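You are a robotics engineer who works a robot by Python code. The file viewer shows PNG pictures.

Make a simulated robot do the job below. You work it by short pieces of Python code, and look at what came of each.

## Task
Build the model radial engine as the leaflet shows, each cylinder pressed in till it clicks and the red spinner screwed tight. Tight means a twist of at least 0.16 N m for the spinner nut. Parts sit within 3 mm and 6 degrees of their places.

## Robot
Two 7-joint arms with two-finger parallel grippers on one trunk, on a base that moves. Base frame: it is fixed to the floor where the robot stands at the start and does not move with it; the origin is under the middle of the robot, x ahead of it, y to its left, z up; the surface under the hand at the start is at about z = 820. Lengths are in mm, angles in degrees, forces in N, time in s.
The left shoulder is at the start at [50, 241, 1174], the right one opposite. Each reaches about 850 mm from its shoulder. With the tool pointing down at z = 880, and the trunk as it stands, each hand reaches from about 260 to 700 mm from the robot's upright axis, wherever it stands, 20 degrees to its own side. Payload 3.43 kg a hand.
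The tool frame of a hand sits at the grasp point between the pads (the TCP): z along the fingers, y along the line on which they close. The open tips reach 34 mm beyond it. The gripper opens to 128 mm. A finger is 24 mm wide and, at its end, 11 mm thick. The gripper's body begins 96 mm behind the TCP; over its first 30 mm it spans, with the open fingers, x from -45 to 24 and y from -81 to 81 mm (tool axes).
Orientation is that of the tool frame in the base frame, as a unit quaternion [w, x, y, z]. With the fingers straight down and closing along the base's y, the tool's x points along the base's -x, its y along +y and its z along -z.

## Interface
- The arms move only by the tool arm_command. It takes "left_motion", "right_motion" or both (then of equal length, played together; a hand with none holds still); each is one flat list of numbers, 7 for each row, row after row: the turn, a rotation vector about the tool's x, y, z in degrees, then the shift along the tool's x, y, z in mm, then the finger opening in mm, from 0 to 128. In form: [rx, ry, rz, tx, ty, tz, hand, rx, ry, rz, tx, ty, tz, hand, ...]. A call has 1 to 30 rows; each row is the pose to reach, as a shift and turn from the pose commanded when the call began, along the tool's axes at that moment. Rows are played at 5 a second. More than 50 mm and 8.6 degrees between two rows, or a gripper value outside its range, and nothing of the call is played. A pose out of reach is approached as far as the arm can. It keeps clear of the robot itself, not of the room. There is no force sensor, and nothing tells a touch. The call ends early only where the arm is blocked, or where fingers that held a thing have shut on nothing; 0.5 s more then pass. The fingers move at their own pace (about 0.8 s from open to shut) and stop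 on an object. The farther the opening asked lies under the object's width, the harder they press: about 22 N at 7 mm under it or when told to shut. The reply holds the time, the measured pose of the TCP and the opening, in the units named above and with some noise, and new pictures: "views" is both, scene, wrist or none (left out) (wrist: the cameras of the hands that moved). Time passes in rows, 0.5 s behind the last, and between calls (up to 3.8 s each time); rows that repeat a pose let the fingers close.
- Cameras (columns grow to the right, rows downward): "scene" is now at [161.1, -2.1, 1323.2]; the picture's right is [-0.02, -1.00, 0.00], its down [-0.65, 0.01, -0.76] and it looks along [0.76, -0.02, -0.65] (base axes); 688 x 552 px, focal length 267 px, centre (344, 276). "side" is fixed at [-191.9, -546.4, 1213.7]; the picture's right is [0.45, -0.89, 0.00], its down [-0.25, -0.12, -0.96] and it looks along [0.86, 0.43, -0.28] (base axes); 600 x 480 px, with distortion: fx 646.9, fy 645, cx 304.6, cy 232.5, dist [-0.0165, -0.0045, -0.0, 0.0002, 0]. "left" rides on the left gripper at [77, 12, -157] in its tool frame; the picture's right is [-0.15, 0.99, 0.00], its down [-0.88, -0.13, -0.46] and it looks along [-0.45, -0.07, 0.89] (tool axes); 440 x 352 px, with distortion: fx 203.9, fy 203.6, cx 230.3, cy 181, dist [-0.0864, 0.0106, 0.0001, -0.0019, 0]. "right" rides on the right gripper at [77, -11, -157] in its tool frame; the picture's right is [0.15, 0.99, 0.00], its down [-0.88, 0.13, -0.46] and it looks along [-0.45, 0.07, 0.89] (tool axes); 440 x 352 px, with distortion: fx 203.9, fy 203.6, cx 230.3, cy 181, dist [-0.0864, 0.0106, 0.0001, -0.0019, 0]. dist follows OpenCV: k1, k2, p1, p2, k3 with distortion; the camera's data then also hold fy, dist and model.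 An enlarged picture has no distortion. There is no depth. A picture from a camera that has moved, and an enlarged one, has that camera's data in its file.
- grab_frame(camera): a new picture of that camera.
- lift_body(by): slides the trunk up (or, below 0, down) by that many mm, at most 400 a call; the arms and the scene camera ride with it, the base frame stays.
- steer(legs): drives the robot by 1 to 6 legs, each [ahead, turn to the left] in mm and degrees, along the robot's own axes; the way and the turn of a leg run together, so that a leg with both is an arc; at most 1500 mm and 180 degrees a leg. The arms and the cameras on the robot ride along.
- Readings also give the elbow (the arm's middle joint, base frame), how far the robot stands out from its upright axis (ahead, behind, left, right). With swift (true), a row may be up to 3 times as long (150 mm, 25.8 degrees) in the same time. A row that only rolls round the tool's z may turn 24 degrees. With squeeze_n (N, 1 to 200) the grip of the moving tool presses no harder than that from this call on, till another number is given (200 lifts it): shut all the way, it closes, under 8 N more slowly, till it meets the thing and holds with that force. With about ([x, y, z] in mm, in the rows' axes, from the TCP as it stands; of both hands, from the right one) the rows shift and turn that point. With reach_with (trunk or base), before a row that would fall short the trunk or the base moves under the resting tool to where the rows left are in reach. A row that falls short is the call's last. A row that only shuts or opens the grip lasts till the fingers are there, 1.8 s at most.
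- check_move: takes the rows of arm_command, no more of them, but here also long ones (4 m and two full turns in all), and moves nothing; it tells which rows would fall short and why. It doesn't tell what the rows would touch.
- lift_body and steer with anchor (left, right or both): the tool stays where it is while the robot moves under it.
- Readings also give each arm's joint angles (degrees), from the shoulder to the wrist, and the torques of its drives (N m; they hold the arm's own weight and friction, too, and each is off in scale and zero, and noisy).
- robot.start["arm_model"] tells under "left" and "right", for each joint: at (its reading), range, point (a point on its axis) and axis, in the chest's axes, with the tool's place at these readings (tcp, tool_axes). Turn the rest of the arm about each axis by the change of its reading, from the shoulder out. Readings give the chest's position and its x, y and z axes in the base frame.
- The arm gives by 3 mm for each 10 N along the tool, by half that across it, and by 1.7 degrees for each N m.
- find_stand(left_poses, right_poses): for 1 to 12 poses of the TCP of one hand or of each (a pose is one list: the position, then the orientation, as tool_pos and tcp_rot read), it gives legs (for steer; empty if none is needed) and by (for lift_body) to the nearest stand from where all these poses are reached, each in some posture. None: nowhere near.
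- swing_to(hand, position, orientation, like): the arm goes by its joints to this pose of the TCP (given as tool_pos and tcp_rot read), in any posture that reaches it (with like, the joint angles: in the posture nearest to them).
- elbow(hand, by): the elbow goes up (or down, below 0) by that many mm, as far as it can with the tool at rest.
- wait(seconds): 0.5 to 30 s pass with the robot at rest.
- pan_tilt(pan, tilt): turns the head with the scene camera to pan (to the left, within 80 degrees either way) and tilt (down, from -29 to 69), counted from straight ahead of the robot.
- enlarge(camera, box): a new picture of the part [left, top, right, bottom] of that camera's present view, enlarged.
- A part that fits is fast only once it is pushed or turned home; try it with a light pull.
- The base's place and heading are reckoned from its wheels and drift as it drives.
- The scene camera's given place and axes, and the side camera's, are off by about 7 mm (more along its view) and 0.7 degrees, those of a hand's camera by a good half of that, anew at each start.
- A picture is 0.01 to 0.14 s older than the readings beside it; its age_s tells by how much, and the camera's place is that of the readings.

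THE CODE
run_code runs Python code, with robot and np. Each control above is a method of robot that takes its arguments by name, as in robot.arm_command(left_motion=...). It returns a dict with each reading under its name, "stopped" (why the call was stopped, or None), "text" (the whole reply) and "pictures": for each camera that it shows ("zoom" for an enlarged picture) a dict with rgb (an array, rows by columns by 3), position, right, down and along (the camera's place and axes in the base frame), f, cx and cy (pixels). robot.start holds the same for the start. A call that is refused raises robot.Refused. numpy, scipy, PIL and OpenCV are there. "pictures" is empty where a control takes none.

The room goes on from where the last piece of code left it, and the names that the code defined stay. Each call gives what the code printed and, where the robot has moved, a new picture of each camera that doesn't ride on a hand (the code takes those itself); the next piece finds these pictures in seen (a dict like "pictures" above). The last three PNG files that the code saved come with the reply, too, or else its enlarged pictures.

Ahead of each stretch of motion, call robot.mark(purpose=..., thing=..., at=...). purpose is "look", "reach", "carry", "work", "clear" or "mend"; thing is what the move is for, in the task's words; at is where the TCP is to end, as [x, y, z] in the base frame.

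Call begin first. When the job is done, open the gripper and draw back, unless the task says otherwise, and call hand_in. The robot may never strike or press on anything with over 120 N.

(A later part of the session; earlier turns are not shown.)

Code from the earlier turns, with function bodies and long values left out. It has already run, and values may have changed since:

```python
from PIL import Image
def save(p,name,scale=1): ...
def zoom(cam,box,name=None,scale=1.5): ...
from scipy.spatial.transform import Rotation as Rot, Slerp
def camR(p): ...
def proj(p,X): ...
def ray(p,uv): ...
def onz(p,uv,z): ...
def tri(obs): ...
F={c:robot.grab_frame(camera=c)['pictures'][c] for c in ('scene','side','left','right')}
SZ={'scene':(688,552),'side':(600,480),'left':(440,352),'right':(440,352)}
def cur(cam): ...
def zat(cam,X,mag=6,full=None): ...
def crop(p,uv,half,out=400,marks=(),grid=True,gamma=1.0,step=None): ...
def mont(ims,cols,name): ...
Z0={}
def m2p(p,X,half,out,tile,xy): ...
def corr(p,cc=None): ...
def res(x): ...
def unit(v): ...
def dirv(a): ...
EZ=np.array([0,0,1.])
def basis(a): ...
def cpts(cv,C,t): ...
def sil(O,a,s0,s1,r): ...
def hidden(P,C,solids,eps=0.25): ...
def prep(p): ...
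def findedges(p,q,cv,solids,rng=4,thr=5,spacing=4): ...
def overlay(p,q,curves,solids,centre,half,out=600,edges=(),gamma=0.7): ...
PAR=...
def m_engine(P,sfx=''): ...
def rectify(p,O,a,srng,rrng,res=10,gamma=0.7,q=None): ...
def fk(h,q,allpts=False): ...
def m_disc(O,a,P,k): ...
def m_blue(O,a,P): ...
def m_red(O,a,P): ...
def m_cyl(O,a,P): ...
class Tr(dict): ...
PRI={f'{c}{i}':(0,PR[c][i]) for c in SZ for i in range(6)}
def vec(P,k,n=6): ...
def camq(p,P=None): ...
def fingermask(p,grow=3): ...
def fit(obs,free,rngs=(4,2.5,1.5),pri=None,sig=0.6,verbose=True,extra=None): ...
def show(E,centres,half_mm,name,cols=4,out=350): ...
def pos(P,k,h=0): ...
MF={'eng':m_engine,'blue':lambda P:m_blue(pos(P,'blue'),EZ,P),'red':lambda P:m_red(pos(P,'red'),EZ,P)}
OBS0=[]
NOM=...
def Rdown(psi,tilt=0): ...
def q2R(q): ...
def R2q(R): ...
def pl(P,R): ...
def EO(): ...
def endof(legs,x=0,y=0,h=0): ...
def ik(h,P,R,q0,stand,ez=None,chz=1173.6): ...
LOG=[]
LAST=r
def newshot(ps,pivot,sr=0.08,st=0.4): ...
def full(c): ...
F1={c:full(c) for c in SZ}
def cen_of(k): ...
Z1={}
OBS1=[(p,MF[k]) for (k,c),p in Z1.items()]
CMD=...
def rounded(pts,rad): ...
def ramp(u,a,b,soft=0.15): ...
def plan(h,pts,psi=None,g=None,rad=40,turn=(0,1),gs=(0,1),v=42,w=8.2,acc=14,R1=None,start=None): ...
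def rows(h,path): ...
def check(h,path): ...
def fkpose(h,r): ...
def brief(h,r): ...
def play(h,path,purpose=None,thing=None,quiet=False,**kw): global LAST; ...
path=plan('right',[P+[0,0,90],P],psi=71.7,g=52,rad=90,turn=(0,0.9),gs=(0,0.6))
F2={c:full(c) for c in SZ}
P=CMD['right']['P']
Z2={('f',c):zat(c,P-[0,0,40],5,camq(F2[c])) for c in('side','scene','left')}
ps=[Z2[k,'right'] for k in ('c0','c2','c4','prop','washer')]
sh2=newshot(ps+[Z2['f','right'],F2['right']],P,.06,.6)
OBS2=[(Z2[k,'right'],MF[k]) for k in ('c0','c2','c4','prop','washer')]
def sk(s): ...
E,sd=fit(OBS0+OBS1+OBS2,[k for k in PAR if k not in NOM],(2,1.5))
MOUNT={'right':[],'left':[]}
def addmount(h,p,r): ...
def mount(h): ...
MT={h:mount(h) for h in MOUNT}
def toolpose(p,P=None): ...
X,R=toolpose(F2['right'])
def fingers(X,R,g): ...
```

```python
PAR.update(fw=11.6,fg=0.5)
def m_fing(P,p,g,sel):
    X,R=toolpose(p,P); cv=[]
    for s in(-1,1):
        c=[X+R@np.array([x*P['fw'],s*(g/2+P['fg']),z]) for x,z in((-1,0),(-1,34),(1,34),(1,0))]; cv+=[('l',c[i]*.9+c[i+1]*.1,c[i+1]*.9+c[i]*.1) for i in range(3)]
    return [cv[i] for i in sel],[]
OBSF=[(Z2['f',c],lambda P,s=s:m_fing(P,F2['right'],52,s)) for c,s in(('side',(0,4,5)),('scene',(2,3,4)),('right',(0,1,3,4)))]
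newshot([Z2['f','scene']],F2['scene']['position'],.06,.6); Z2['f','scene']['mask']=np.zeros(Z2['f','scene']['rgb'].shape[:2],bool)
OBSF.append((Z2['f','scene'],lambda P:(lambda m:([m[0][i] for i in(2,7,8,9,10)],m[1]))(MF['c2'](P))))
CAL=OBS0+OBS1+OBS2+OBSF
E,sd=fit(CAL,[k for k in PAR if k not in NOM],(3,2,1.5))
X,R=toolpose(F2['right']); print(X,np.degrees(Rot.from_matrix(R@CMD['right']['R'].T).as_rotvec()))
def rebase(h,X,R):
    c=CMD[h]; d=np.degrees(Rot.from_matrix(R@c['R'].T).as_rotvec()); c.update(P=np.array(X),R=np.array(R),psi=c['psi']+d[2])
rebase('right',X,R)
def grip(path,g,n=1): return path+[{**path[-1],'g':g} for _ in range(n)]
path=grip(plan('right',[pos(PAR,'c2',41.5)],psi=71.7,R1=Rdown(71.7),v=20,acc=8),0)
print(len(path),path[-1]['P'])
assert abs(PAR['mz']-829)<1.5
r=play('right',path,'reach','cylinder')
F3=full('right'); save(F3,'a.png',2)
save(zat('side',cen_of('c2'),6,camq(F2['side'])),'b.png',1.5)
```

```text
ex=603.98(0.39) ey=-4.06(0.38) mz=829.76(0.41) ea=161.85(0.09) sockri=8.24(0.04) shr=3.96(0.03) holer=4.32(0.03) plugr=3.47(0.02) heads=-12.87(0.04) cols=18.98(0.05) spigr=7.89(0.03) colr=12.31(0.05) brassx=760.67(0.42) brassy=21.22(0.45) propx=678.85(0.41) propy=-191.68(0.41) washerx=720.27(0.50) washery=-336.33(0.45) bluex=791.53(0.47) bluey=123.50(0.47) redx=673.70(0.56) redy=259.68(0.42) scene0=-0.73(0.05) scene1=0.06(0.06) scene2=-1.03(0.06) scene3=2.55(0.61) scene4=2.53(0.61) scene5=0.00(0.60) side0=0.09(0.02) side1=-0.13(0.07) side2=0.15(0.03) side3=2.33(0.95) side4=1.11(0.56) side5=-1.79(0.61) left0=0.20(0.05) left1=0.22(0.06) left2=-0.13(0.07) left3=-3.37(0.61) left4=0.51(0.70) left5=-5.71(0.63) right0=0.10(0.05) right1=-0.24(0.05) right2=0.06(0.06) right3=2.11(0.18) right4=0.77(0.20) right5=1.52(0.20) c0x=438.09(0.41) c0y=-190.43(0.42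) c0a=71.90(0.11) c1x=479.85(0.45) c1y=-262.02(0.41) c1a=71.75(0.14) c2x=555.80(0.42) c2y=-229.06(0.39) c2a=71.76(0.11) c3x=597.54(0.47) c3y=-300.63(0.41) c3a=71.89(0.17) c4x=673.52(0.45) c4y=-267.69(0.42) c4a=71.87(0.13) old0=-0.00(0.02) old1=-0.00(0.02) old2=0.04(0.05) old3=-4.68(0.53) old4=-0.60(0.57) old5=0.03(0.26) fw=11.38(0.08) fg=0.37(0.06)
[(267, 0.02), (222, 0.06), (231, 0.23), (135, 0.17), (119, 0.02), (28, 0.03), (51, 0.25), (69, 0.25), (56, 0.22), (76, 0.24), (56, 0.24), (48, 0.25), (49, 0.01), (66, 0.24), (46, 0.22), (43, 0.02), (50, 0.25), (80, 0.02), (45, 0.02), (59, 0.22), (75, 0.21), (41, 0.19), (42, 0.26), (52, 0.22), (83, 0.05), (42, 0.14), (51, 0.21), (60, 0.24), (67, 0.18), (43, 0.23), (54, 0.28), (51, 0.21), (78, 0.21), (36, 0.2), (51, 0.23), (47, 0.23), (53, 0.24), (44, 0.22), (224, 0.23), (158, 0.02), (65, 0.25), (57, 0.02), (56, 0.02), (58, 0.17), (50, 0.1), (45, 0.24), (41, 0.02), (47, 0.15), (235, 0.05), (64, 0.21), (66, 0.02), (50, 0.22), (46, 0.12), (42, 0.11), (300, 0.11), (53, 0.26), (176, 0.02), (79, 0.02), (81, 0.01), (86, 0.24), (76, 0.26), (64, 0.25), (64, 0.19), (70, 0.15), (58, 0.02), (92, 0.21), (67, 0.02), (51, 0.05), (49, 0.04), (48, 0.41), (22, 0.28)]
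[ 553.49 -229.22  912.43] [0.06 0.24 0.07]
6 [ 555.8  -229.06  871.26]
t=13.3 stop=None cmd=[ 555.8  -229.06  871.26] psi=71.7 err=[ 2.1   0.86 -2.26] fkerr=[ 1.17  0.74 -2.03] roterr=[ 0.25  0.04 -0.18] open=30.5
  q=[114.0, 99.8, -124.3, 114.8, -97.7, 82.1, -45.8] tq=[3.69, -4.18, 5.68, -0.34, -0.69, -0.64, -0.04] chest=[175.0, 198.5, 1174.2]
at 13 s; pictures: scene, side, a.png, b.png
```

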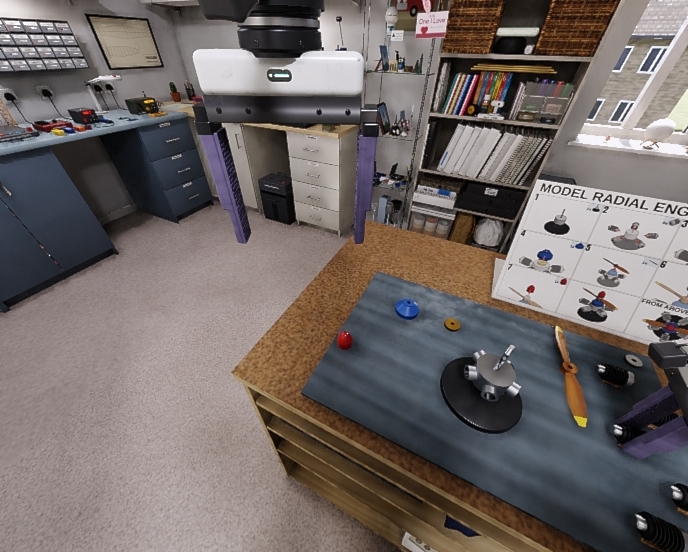

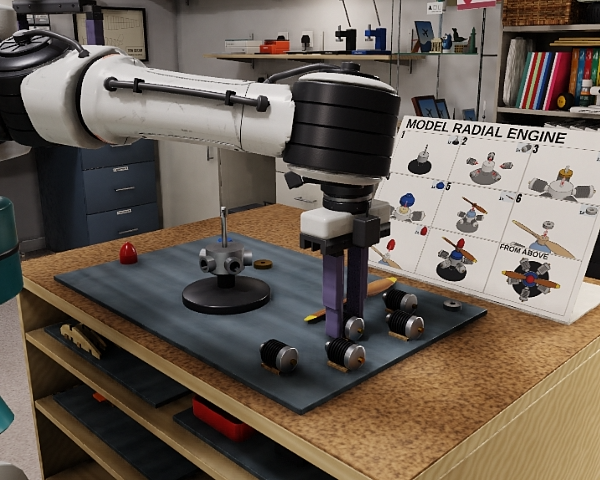

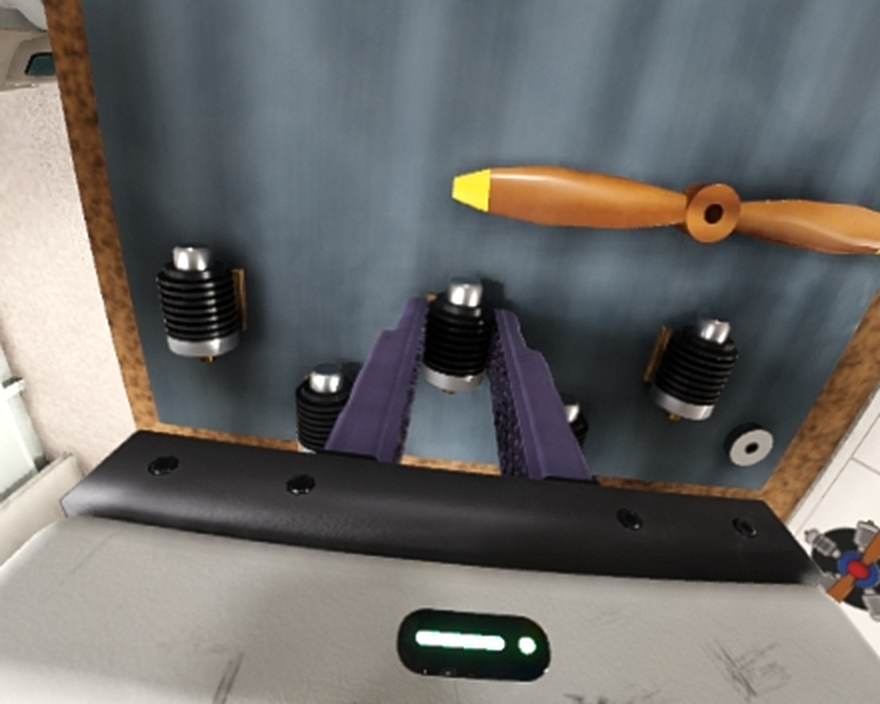

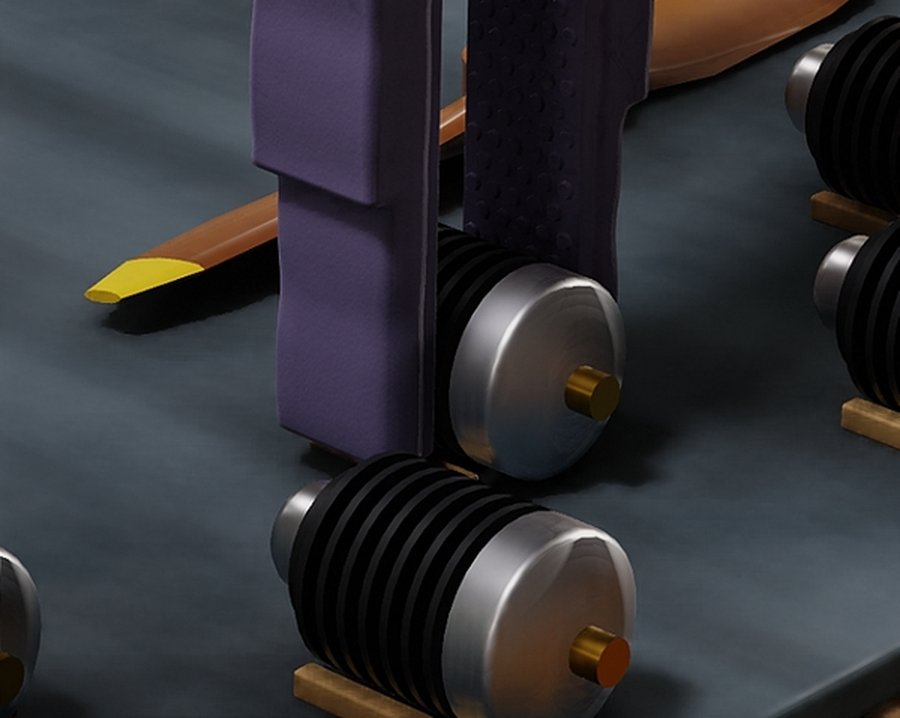

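```python
o=LOG[1]['cmd']['right']; Gr=o['R']@R.T; c=CMD['right']; rebase('right',o['P']+Gr@(c['P']-X),Gr@c['R']); print(CMD['right'])
FIX={'side':Z0['eng','side'],'scene':Z1['eng','scene'],'left':Z1['eng','left']}
def zfix(c,X,mag=6):
    f={**F1[c],**{k:FIX[c][k] for k in('position','right','down','along','shot','pivot','stand') if k in FIX[c]}}
    p=zat(c,X,mag,camq(f))
    if np.linalg.norm(p['position']-FIX[c]['position'])>4: print('camera moved!',c,p['position']-FIX[c]['position'])
    p.update({k:FIX[c][k] for k in('position','right','down','along','shot','pivot','stand') if k in FIX[c]}); p['mask']=fingermask(p); return p
def handshot(h='right'):
    f=full(h); k=newshot([f],CMD[h]['P'],.06,.6); return f
def zhand(f,X,mag):
    p=zat(f['cam'],X,mag,camq(f)); p.update({k:f[k] for k in('position','right','down','along','shot','pivot')}); p['mask']=fingermask(p); return p
def held(P,f,ax):
    X,R=toolpose(f,P); O=X+R@vec(P,'h',3); a=R@Rot.from_rotvec(np.radians([P['h3'],P['h4'],P['h5']])).as_matrix()@np.array(ax,float); return O,a
def seth(*v):
    for i in range(6): PAR[f'h{i}']=float(v[i])
def poseerr(f,h='right'):
    X,R=toolpose(f); return X-CMD[h]['P'],np.degrees(Rot.from_matrix(R@CMD[h]['R'].T).as_rotvec())
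f=handshot(); obs=[(zhand(f,cen_of(k),3.5),MF[k]) for k in('c0','c4','prop','washer')]
E,sd=fit(obs,sk(f['shot']),(8,4,2,1.5)); print(poseerr(f))
X,R=toolpose(f); seth(*(R.T@(pos(PAR,'c2',16)-X)),0,0,0); print(vec(PAR,'h'))
mh=lambda P,f=f:m_cyl(*held(P,f,(1,0,0)),P)
O=held(PAR,f,(1,0,0))[0]
obs+=[(zhand(f,O,4),mh),(zfix('side',O),mh,MF['c1'](PAR)[1]),(zfix('scene',O),mh)]
E,sd=fit(obs,sk(f['shot'])+['h0','h1','h2','h4','h5'],(6,4,2,1.5)); print(poseerr(f))
show(E[-3:],[O]*3,40,'a.png',3,550)
print(held(PAR,f,(1,0,0))[0]-pos(PAR,'c2',16))
rectify(obs[4][0],*held(PAR,f,(1,0,0)),(-35,35),(-22,22),14,q=camq(obs[4][0])).save('b.png')
```

```text
{'P': array([ 558.51, -228.38,  869.73]), 'psi': np.float64(71.62585502423264), 'R': array([[ 0.32,  0.95,  0.  ],
       [ 0.95, -0.32, -0.  ],
       [ 0.  ,  0.  , -1.  ]]), 'g': 0}

[(62, 0.17), (62, 0.02), (94, 0.18), (63, 0.01)]
(array([-0.77,  0.28,  0.66]), array([ 0.37,  0.35, -0.13]))
[-1.64 -1.45 24.64  0.    0.    0.  ]
h0=-1.74(0.07) h1=-0.07(0.05) h2=24.01(0.09) h4=-0.55(0.18) h5=0.04(0.13)
[(65, 0.19), (62, 0.01), (94, 0.23), (63, 0.01), (72, 0.22), (69, 0.09), (28, 0.19)]
(array([-0.78,  0.3 ,  0.64]), array([ 0.37,  0.34, -0.13]))
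[ 1.27 -0.51  0.6 ]
at 13 s; pictures: a.png, b.png
```

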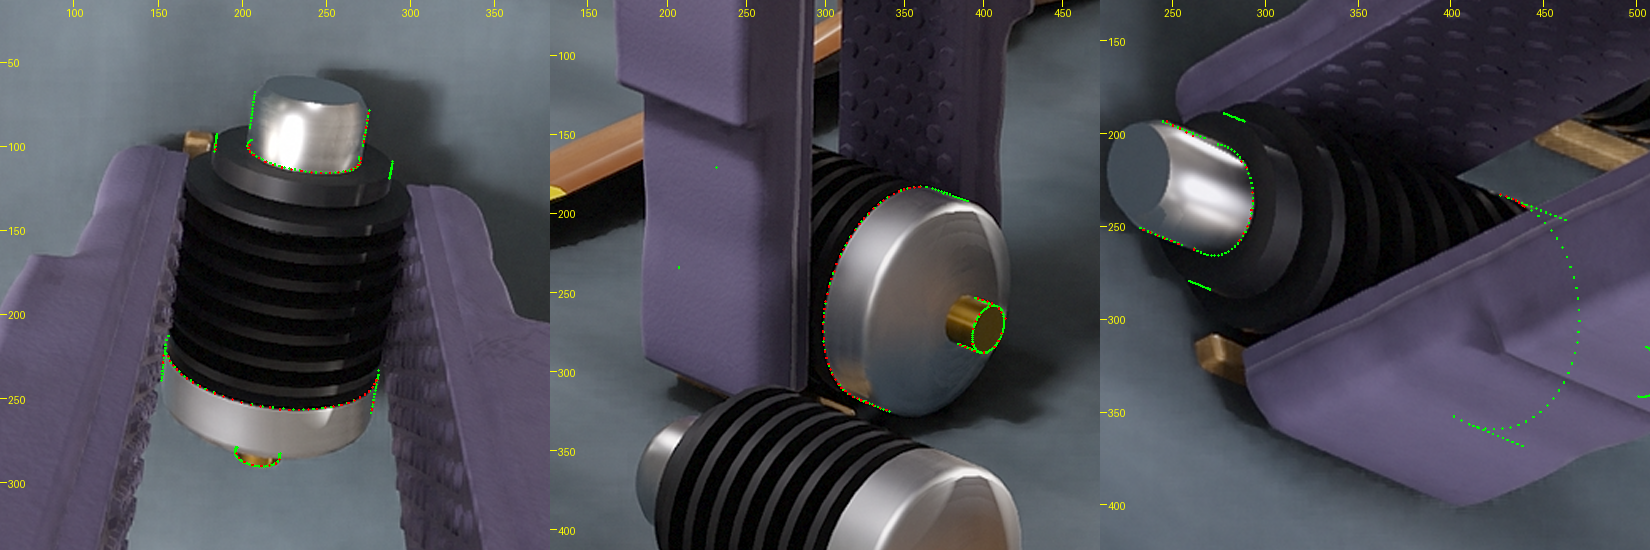

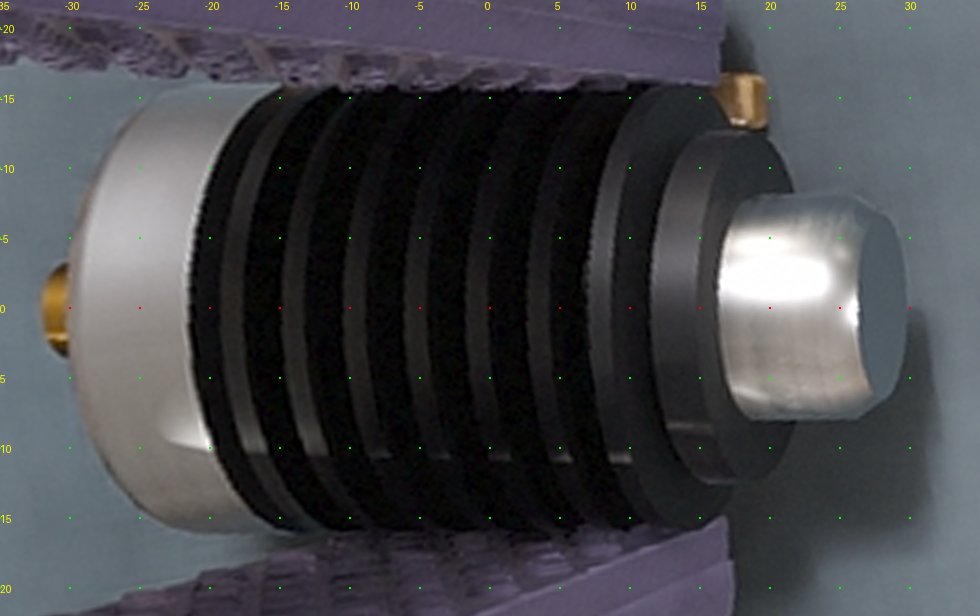

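```python
PAR.update(ends=28.,endr=6.8)
def m_cyl(O,a,P):
    cv=[('c',O,a,-30,P['plugr']),('c',O,a,P['heads'],P['cylr']),('c',O,a,P['cols'],P['spigr'])]+sil(O,a,-29.5,-26,P['plugr'])+sil(O,a,-19,-13,P['cylr'])+sil(O,a,20,25,P['spigr'])+sil(O,a,16,18.7,P['colr'])+[('c',O,a,P['ends'],P['endr'])]
    so=[(O,a,-30,-20,P['plugr']),(O,a,-20.5,14.5,P['cylr']),(O,a,-23,-20,11),(O,a,-24.5,-20,8),(O,a,14,P['cols'],P['colr']),(O,a,18,26,P['spigr']),(O,a,18,P['ends'],P['endr'])]
    return cv,so
def sockdir(k): return dirv(PAR['ea']+72*k)
def tcp_for(k,Rad):
    R=Rdown(PAR['ea']+72*k+180); return EO()+EZ*PAR['sockh']+sockdir(k)*Rad-R@vec(PAR,'h',3)
DONE=[]
def seated(P,k): d=dirv(P['ea']+72*k); return np.array([P['ex'],P['ey'],P['mz']+P['sockh']])+d*60,-d
def fingersolids(f,g):
    X,R=toolpose(f); so=[]
    for s in(-1,1):
        for x in(-7.5,-2.5,2.5,7.5):
            for y in (3.5,8): so.append((X+R@np.array([x,s*(g/2+y),0]),R[:,2],-100,34.5,5.2))
        so.append((X+R@np.array([0,s*(g/2+11),0]),R[:,2],-100,-2,12))
    for y in(-60,-30,0,30,60): so.append((X+R@np.array([-10,y,0]),R[:,2],-125,-96,33))
    return so
def report(f,k):
    O,a=held(PAR,f,(1,0,0)); d=sockdir(k); t=np.cross(EZ,d); S=EO()+EZ*PAR['sockh']; e=O+a*26-S
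    o=dict(R=(O-S)@d,lat=e@t,up=e[2],yaw=-np.degrees(a@t),pitch=np.degrees(a[2]))
    print({k:round(float(v),2) for k,v in o.items()},'engine',EO(),round(PAR['ea'],2),'inhand',vec(PAR,'h'),'tool err',*poseerr(f)); return o
def meas_ins(k,cams=('side','scene','left'),rngs=(8,5,3,2,1.5),name='a.png'):
    f=handshot(); mh=lambda P:m_cyl(*held(P,f,(1,0,0)),P); O=held(PAR,f,(1,0,0))[0]; S=EO()+EZ*PAR['sockh']+sockdir(k)*41
    oc=sum([m_cyl(*seated(PAR,j),PAR)[1] for j in DONE],[]); fs=fingersolids(f,32)
    pe=zhand(f,EO()+EZ*80+sockdir(k)*8,2.2); pc=zhand(f,O-sockdir(k)*8,3.8); px=[zfix(c,S+EZ*10,4.5 if c!='left' else 5) for c in cams]
    mk=lambda:[(pe,m_engine,oc+mh(PAR)[1]),(pc,m_engine,oc+mh(PAR)[1])]+[(p,m_engine,oc+fs+mh(PAR)[1]) for p in px]+[(pc,mh,oc+m_engine(PAR)[1])]+[(p,mh,oc+fs+m_engine(PAR)[1]) for p in px]
    fr=sk(f['shot'])+['h0','h1','h2','h4','h5','ex','ey','ea']
    fit(mk(),fr,rngs[:-2],verbose=False); E,sd=fit(mk(),fr,rngs[-2:])
    n=len(px); both=lambda P:tuple(a+b for a,b in zip(m_engine(P),mh(P)))
    show([(E[1+i][0],both,None,E[1+i][3]+E[2+n+i][3]) for i in range(n+1)],[S+sockdir(k)*10]*(n+1),52,name,2,600)
    return f,report(f,k),mk()
k=2; c=CMD['right']; psi=PAR['ea']+72*k-180
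path=plan('right',[c['P']+[0,0,60],tcp_for(k,110),tcp_for(k,73)],psi=psi,R1=Rdown(psi),rad=35,turn=(0.1,0.9),v=36,acc=10)
print(len(path)); r=play('right',path,'carry','cylinder')
f,o,obs=meas_ins(k)
```

```text
13
t=16.5 stop=stopped in row 13 (right hand): the held thing left the tool; the commanded pose is now the measured one cmd=[645.78 -61.78 918.77] psi=125.8 err=[-1.38  1.18 -1.67] fkerr=[-1.33  1.48 -1.44] roterr=[ 0.2  -0.1  -0.11] open=0.0
  q=[109.5, 64.7, -117.8, 109.8, -85.4, 77.6, -74.1] tq=[8.38, -3.08, 6.12, -1.38, -0.04, -0.08, 0.01] chest=[175.4, 198.2, 1174.3]
t: 16.5
left_tool_pos: [602.0, 308.5, 1172.4]
left_tcp_rot: [0.0, -0.079, 0.997, 0.0]
left_opening: 128.1
left_joint angles: [122.3, 15.2, -91.7, 79.1, 119.7, -102.1, 66.7]
left_joint torques: [13.81, 1.23, 4.97, -3.73, -0.08, 0.11, 0.0]
left_elbow: [432.5, 546.8, 1336.3]
right_tool_pos: [644.4, -60.6, 917.1]
right_tcp_rot: [0.0, 0.456, 0.89, 0.002]
right_opening: 0.0
right_joint angles: [109.5, 64.7, -117.8, 109.8, -85.4, 77.6, -74.1]
right_joint torques: [8.38, -3.08, 6.12, -1.38, -0.04, -0.08, 0.01]
right_elbow: [447.7, -278.7, 1214.5]
right joints allow a turn about the tool's z of: [240.0, -90.0]
trunk travel left (down, up): [-345.0, 56.0]
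robot x, y, heading: [174.3, 196.4, 9.1]
stands out: [492.0, 280.0, 363.0, 583.0]
chest position: [175.4, 198.2, 1174.3]
chest axes: [[0.9877, 0.1564, 0.0], [-0.1564, 0.9877, 0.0], [0.0, 0.0, 1.0]]
head pan, tilt: [-1.3, 40.2]
stopped in row 13 (right hand): the held thing left the tool; the commanded pose is now the measured one
Traceback (most recent call last):
  File "code28", line 36, in <module>
    print(len(path)); r=play('right',path,'carry','cylinder')
                        ~~~~^^^^^^^^^^^^^^^^^^^^^^^^^^^^^^^^^
  File "code23", line 43, in play
    if r['stopped']: print(r['text']); raise RuntimeError('stopped')
                                       ^^^^^^^^^^^^^^^^^^^^^^^^^^^^^
RuntimeError: stopped
at 17 s; pictures: scene, side
```

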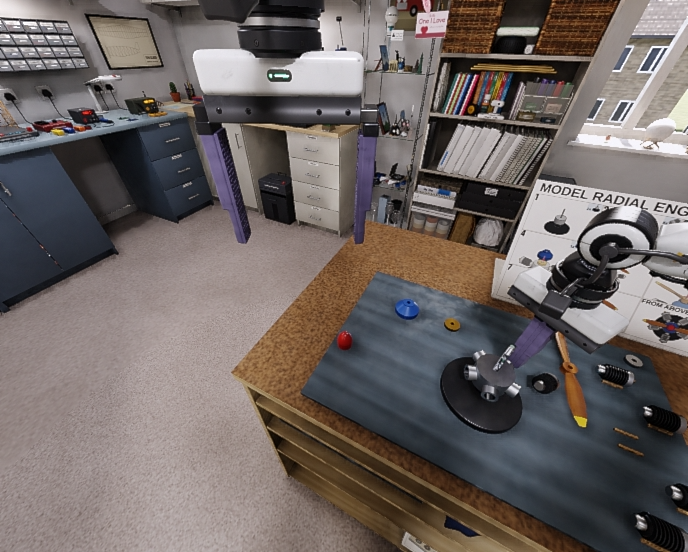

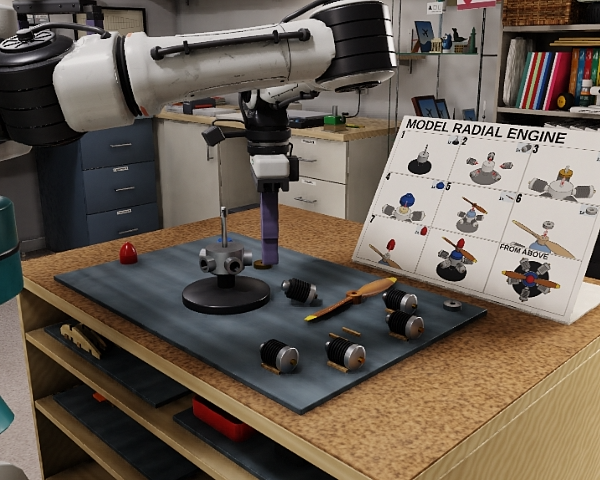

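```python
Xd=tri([(camq(full('scene')),(543,383)),(camq(full('side')),(300,291))]); print(Xd)
mont([Image.fromarray(zfix(c,Xd[0],3)['rgb']).resize((750,600)) for c in('side','scene','left')]+[Image.fromarray(full('right')['rgb']).resize((750,600))],2,'a.png')
```

```text
(array([ 632.07, -120.21,  850.43]), [1.0998317551147858, 1.0998317551149837])
at 21 s; pictures: a.png
```

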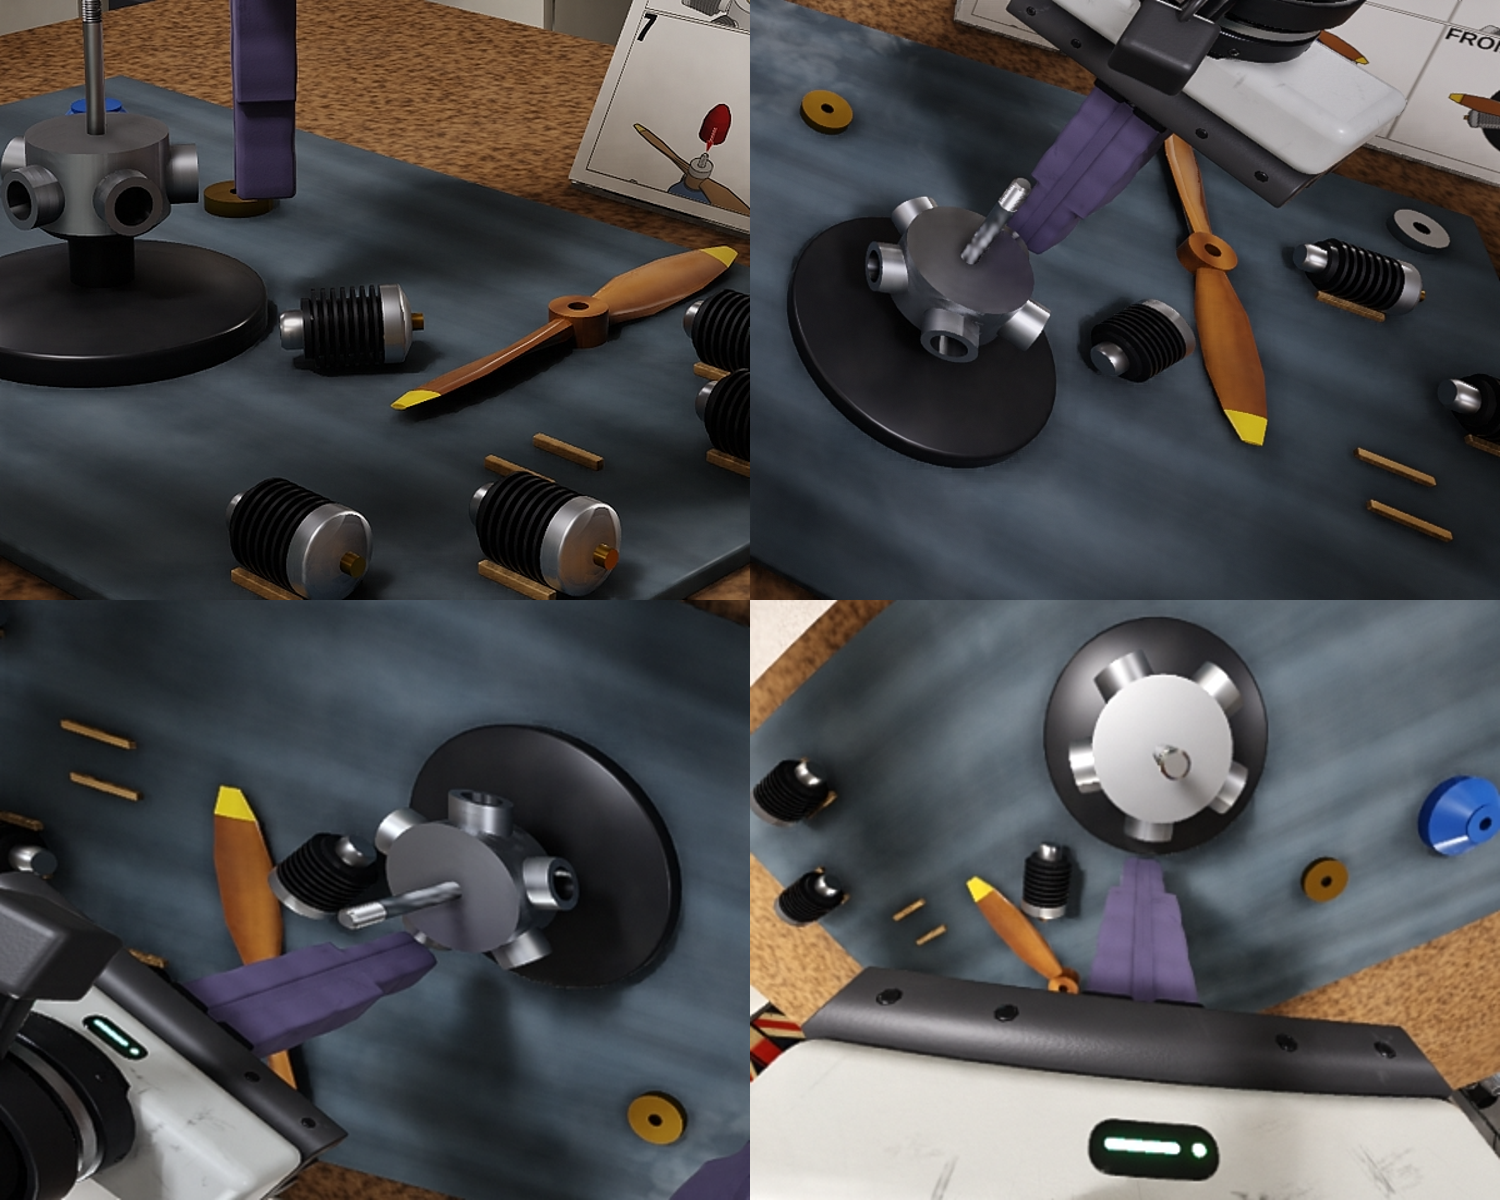

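```python
E0={k:PAR[k] for k in('ex','ey','ea','propx','propy')}
f=handshot()
Xd=onz(camq(f),((1048-750)*440/750,(884-600)*352/600),PAR['mz']+16); PAR.update(c2x=Xd[0],c2y=Xd[1],c2a=122.); print(Xd)
obs=[(zhand(f,cen_of('eng'),2.2),m_engine)]+[(zhand(f,cen_of(k),4),MF[k]) for k in('c0','brass','blue')]+[(zfix(c,cen_of('eng'),5),m_engine,fingersolids(f,0)) for c in('side','scene','left')]+[(zfix(c,cen_of('prop')),MF['prop']) for c in('side','scene')]
E,sd=fit(obs,sk(f['shot'])+list(E0),(6,4,2,1.5)); print(poseerr(f),{k:round(PAR[k]-E0[k],2) for k in E0})
obc=[(zhand(f,cen_of('c2'),4),MF['c2'])]+[(zfix(c,cen_of('c2')),MF['c2']) for c in('side','scene','left')]
E,sd=fit(obc,['c2x','c2y','c2a'],(14,10,6,4,2,1.5)); show(E,[cen_of('c2')]*4,45,'a.png',4,400)
for p in path: print(p['P'],round(p['psi'],1),p['g'])
```

```text
[ 611.87 -122.03  845.76]
ex=603.95(0.03) ey=-4.06(0.03) ea=161.85(0.06) propx=678.75(0.08) propy=-191.46(0.08)
[(176, 0.04), (78, 0.18), (93, 0.23), (196, 0.02), (299, 0.24), (269, 0.28), (217, 0.24), (67, 0.26), (81, 0.23)]
(array([-0.65,  1.  , -0.11]), array([ 0.19, -0.17, -0.22])) {'ex': np.float64(-0.03), 'ey': np.float64(0.0), 'ea': np.float64(0.0), 'propx': np.float64(-0.1), 'propy': np.float64(0.22)}
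c2x=609.30(0.04) c2y=-120.30(0.04) c2a=121.48(0.13)
[(69, 0.64), (52, 0.5), (39, 0.35), (44, 0.59)]
[ 558.51 -228.38  874.13] 71.6 0.0
[ 558.51 -228.38  887.32] 71.6 0.0
[ 559.73 -226.85  909.11] 72.8 0.0
[ 570.21 -213.72  926.04] 79.6 0.0
[ 585.09 -195.05  927.06] 87.3 0.0
[ 600.05 -176.29  925.55] 94.9 0.0
[ 615.01 -157.53  924.04] 102.6 0.0
[ 629.97 -138.77  922.54] 110.3 0.0
[ 644.94 -120.    921.03] 118.0 0.0
[656.71 -98.15 919.58] 124.7 0.0
[655.1  -76.63 918.84] 125.8 0.0
[648.35 -65.35 918.77] 125.8 0.0
[645.78 -61.78 918.77] 125.8 0.0
at 21 s; pictures: a.png
```

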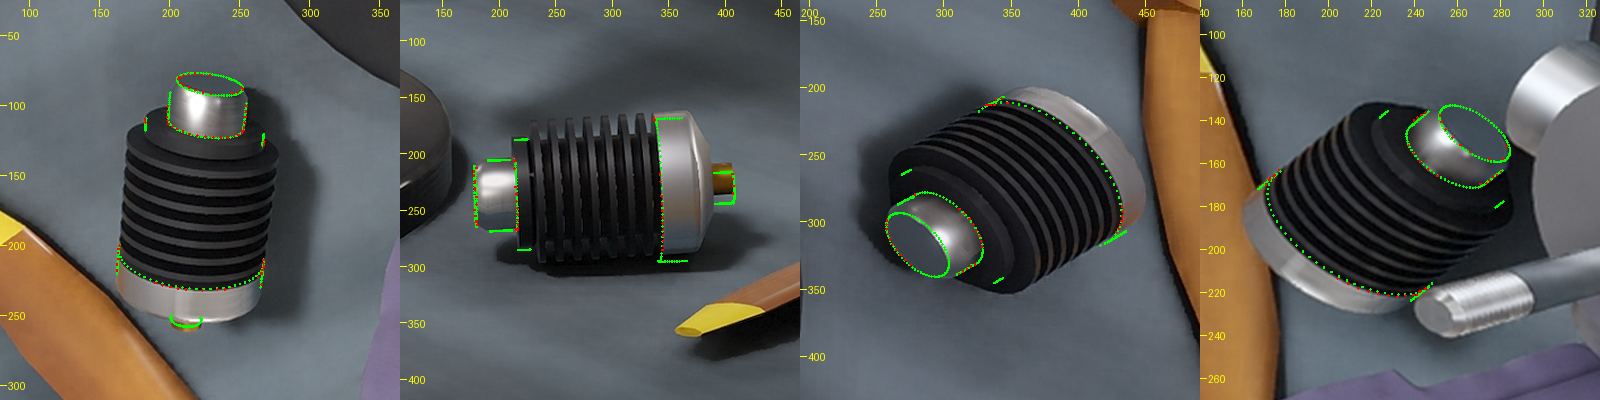

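```python
PAR.update(c2h=16.,c2p=0.)
def axis(yaw,pit): return dirv(yaw)*np.cos(np.radians(pit))+EZ*np.sin(np.radians(pit))
mfall=lambda P:m_cyl(pos(P,'c2',P['c2h']),axis(P['c2a'],P['c2p']),P)
E,sd=fit([(o[0],mfall) for o in obc],['c2x','c2y','c2a','c2h','c2p'],(10,6,4,2,1.5))
obc=[(zhand(f,cen_of('c2'),4),mfall)]+[(zfix(c,cen_of('c2')),mfall) for c in('side','scene','left')]
E,sd=fit(obc,['c2x','c2y','c2a','c2h','c2p','ends','endr'],(10,6,4,2,1.5)); show(E,[cen_of('c2')]*4,40,'a.png',2,600)
X,R=toolpose(f)
mont([Image.fromarray((255*(zfix(c,X-[0,0,10],6)['rgb']/255.)**0.6).astype(np.uint8)).resize((750,600)) for c in('side','scene','left')]+[Image.fromarray(zhand(f,X-[0,0,10],4)['rgb']).resize((750,600))],2,'b.png')
```

```text
c2x=609.47(0.04) c2y=-120.06(0.04) c2a=121.91(0.11) c2h=17.18(0.05) c2p=-2.05(0.12)
[(89, 0.23), (93, 0.26), (80, 0.52), (59, 0.25)]
c2x=609.46(0.04) c2y=-120.05(0.04) c2a=121.83(0.11) c2h=17.15(0.05) c2p=-2.02(0.12) ends=28.04(0.06) endr=6.56(0.08)
[(84, 0.25), (90, 0.24), (86, 0.48), (56, 0.24)]
at 21 s; pictures: a.png, b.png
```

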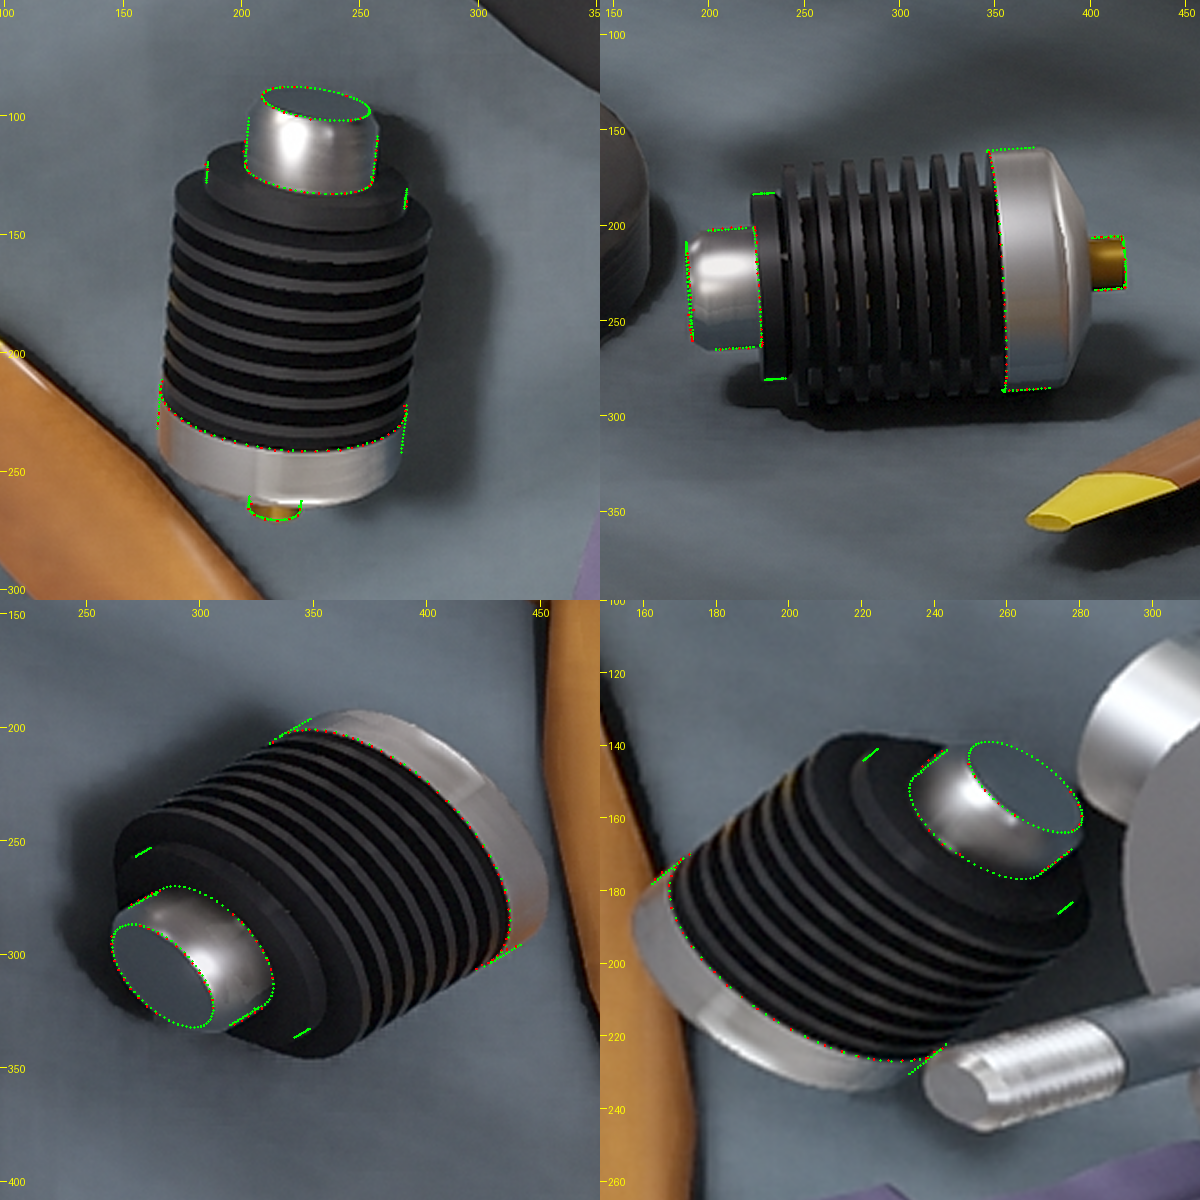

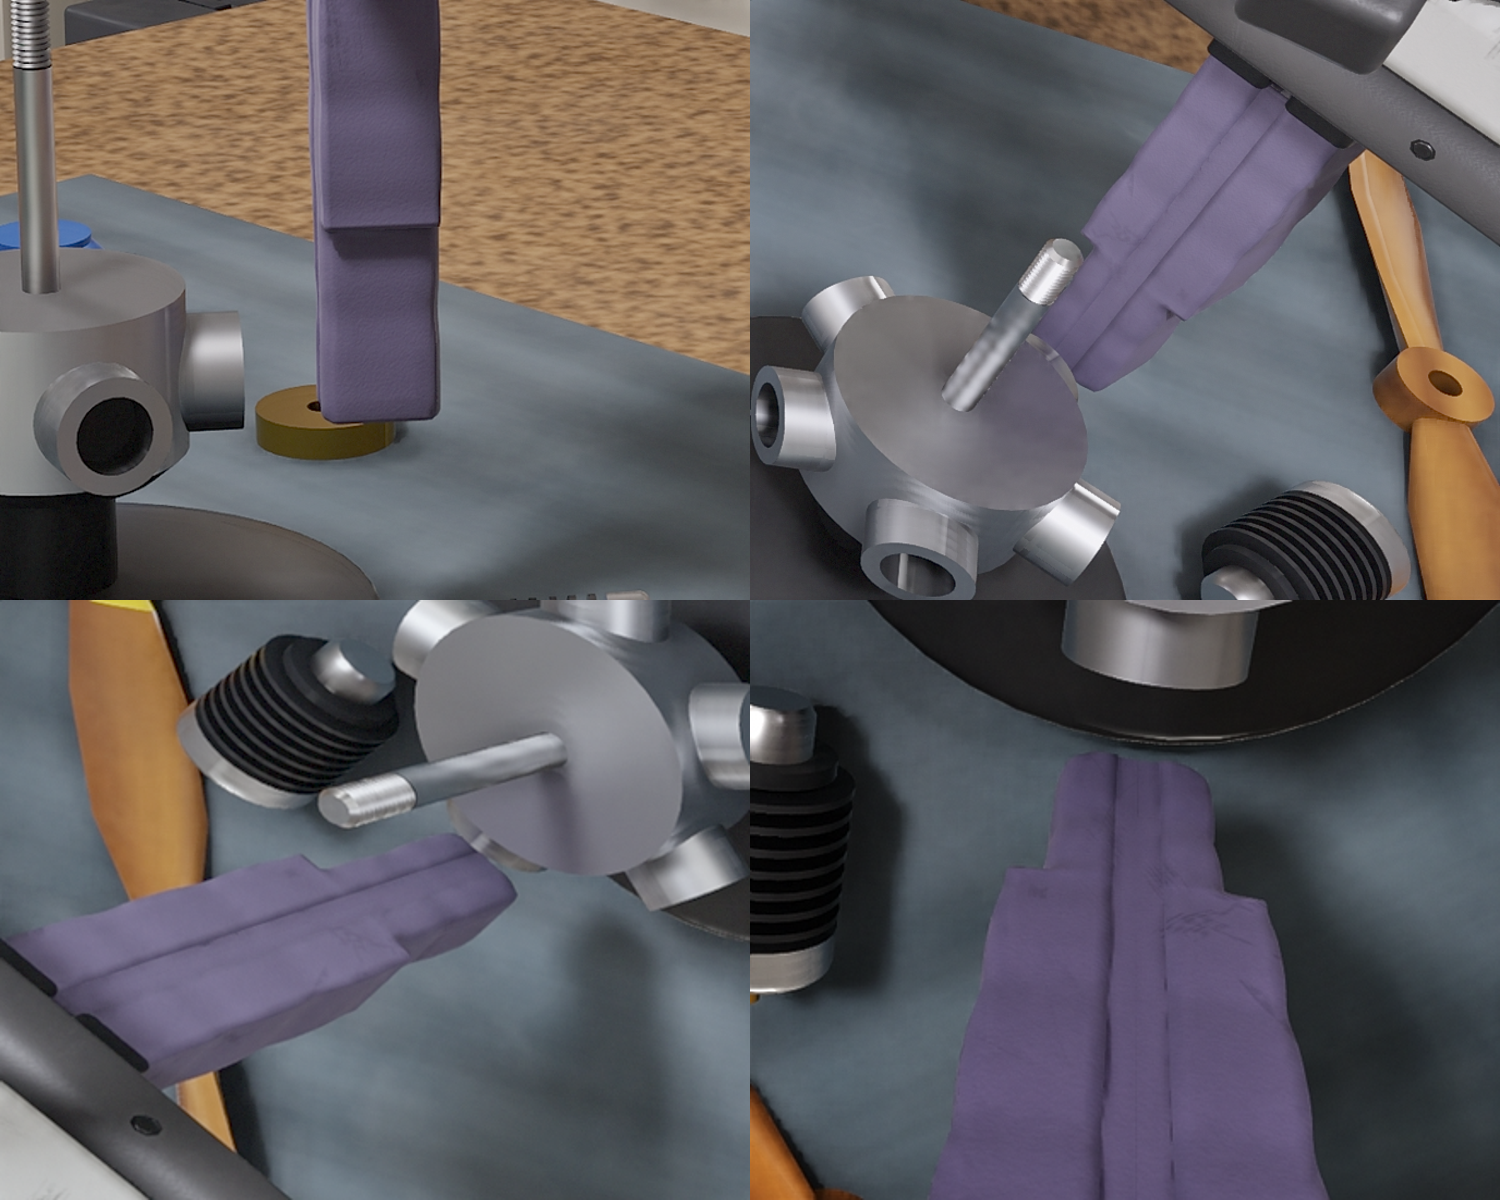

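```python
PAR['endr']=6.55
rebase('right',*toolpose(f))
path=plan('right',[pos(PAR,'c2',78)],psi=PAR['c2a'],R1=Rdown(PAR['c2a']),g=60,v=20,acc=8,gs=(0,0.7))
r=play('right',path,'mend','cylinder')
f=handshot(); save(f,'a.png',2)
mont([Image.fromarray(zfix(c,cen_of('c2'),4)['rgb']).resize((750,600)) for c in('side','scene')],2,'b.png')
```

```text
t=22.6 stop=None cmd=[ 609.46 -120.05  907.76] psi=121.8 err=[-0.06 -0.25 -1.76] fkerr=[-0.55 -0.67 -1.79] roterr=[ 0.04 -0.16  0.27] open=60.0
  q=[110.2, 78.4, -118.7, 115.7, -90.4, 80.3, -76.7] tq=[6.77, -3.06, 6.09, -0.53, 0.14, 0.09, -0.09] chest=[175.4, 198.3, 1174.3]
at 23 s; pictures: scene, side, a.png, b.png
```

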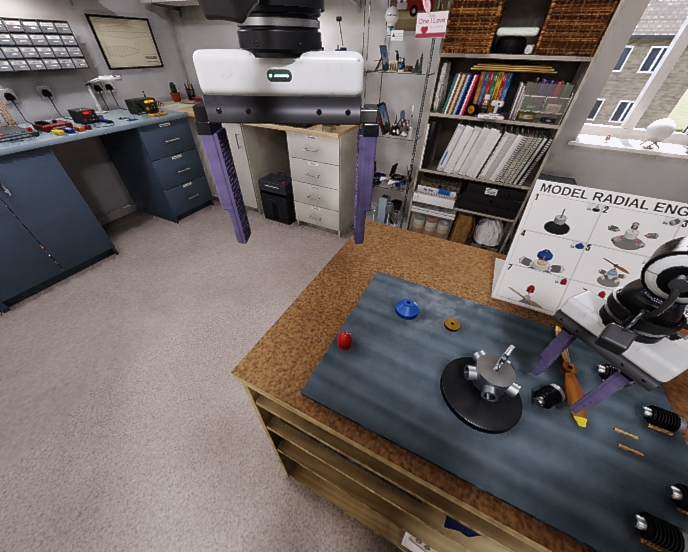

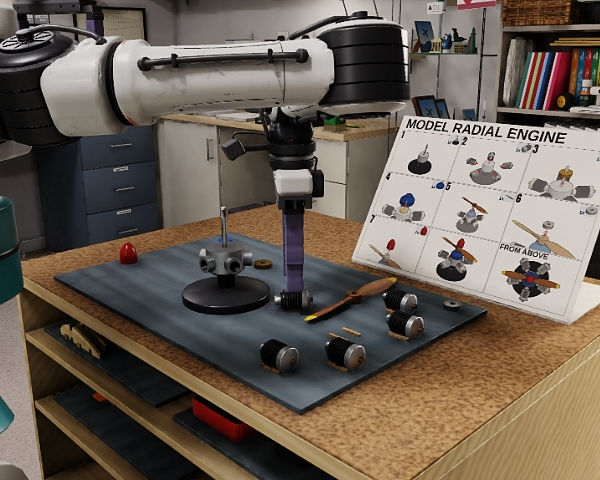

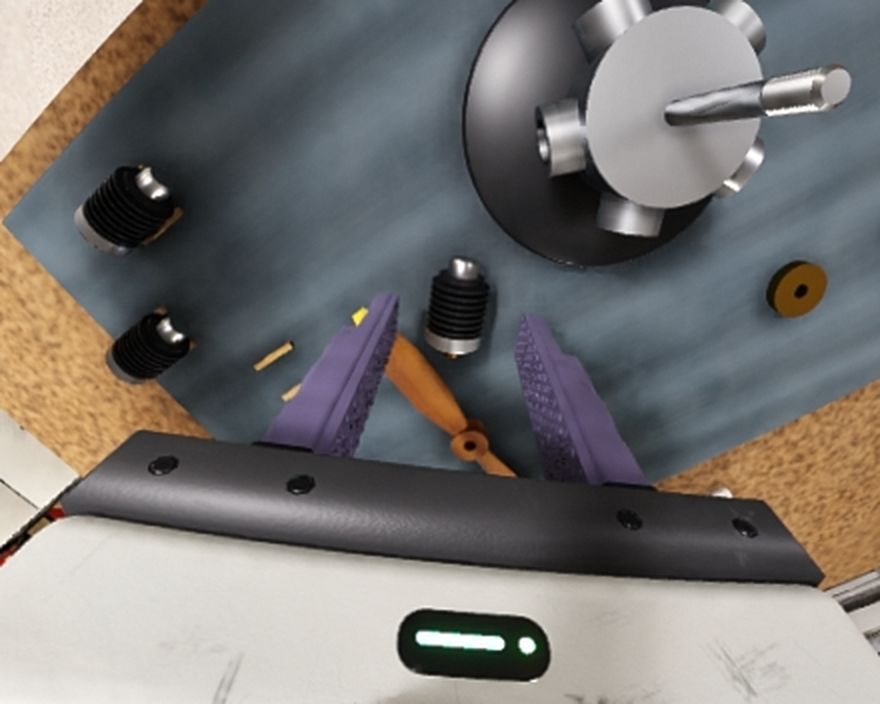

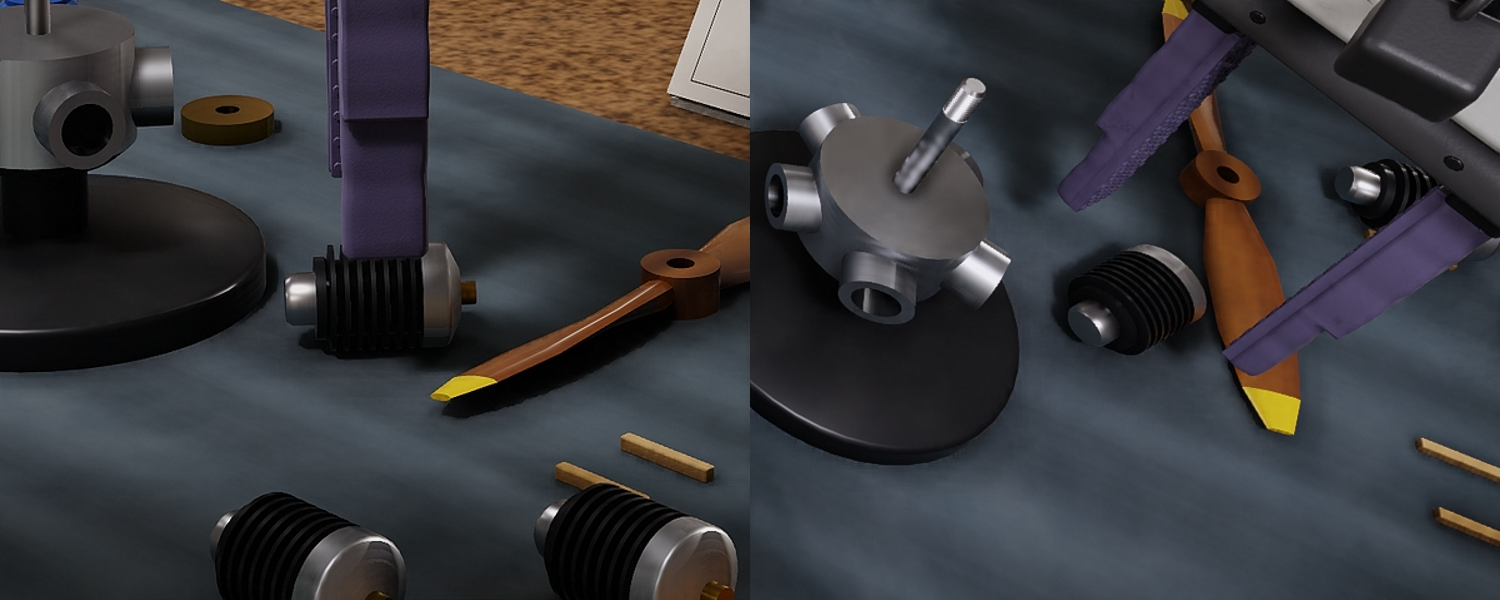

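```python
f=handshot()
obs=[(zhand(f,cen_of('eng'),2.2),m_engine)]+[(zhand(f,cen_of(k),4),MF[k]) for k in('c0','brass','prop')]
E,sd=fit(obs,sk(f['shot']),(6,4,2,1.5)); print(poseerr(f))
obc=[(zhand(f,cen_of('c2'),4),mfall)]+[(zfix(c,cen_of('c2')),mfall,fingersolids(f,60)) for c in('side','scene','left')]
E,sd=fit(obc,['c2x','c2y','c2a','c2h','c2p'],(20,14,10,6,4,2,1.5)); show(E,[cen_of('c2')]*4,45,'a.png',4,400)
save(f,'b.png',2)
q=camq(f); print([onz(q,(u/2,v/2),PAR['mz']+8) for u,v in((360,312),(402,338),(445,385))])
```

```text
[(233, 0.17), (82, 0.14), (97, 0.23), (65, 0.28)]
(array([-0.41, -0.52, -0.67]), array([-0.1 , -0.12,  0.17]))
c2x=608.55(0.04) c2y=-121.24(0.04) c2a=121.88(0.10) c2h=15.54(0.05) c2p=-0.13(0.12)
[(81, 0.04), (75, 0.26), (83, 0.46), (51, 0.27)]
[array([ 568.28, -162.28,  837.76]), array([ 597.16, -159.71,  837.76]), array([ 637.71, -168.32,  837.76])]
at 23 s; pictures: a.png, b.png
```

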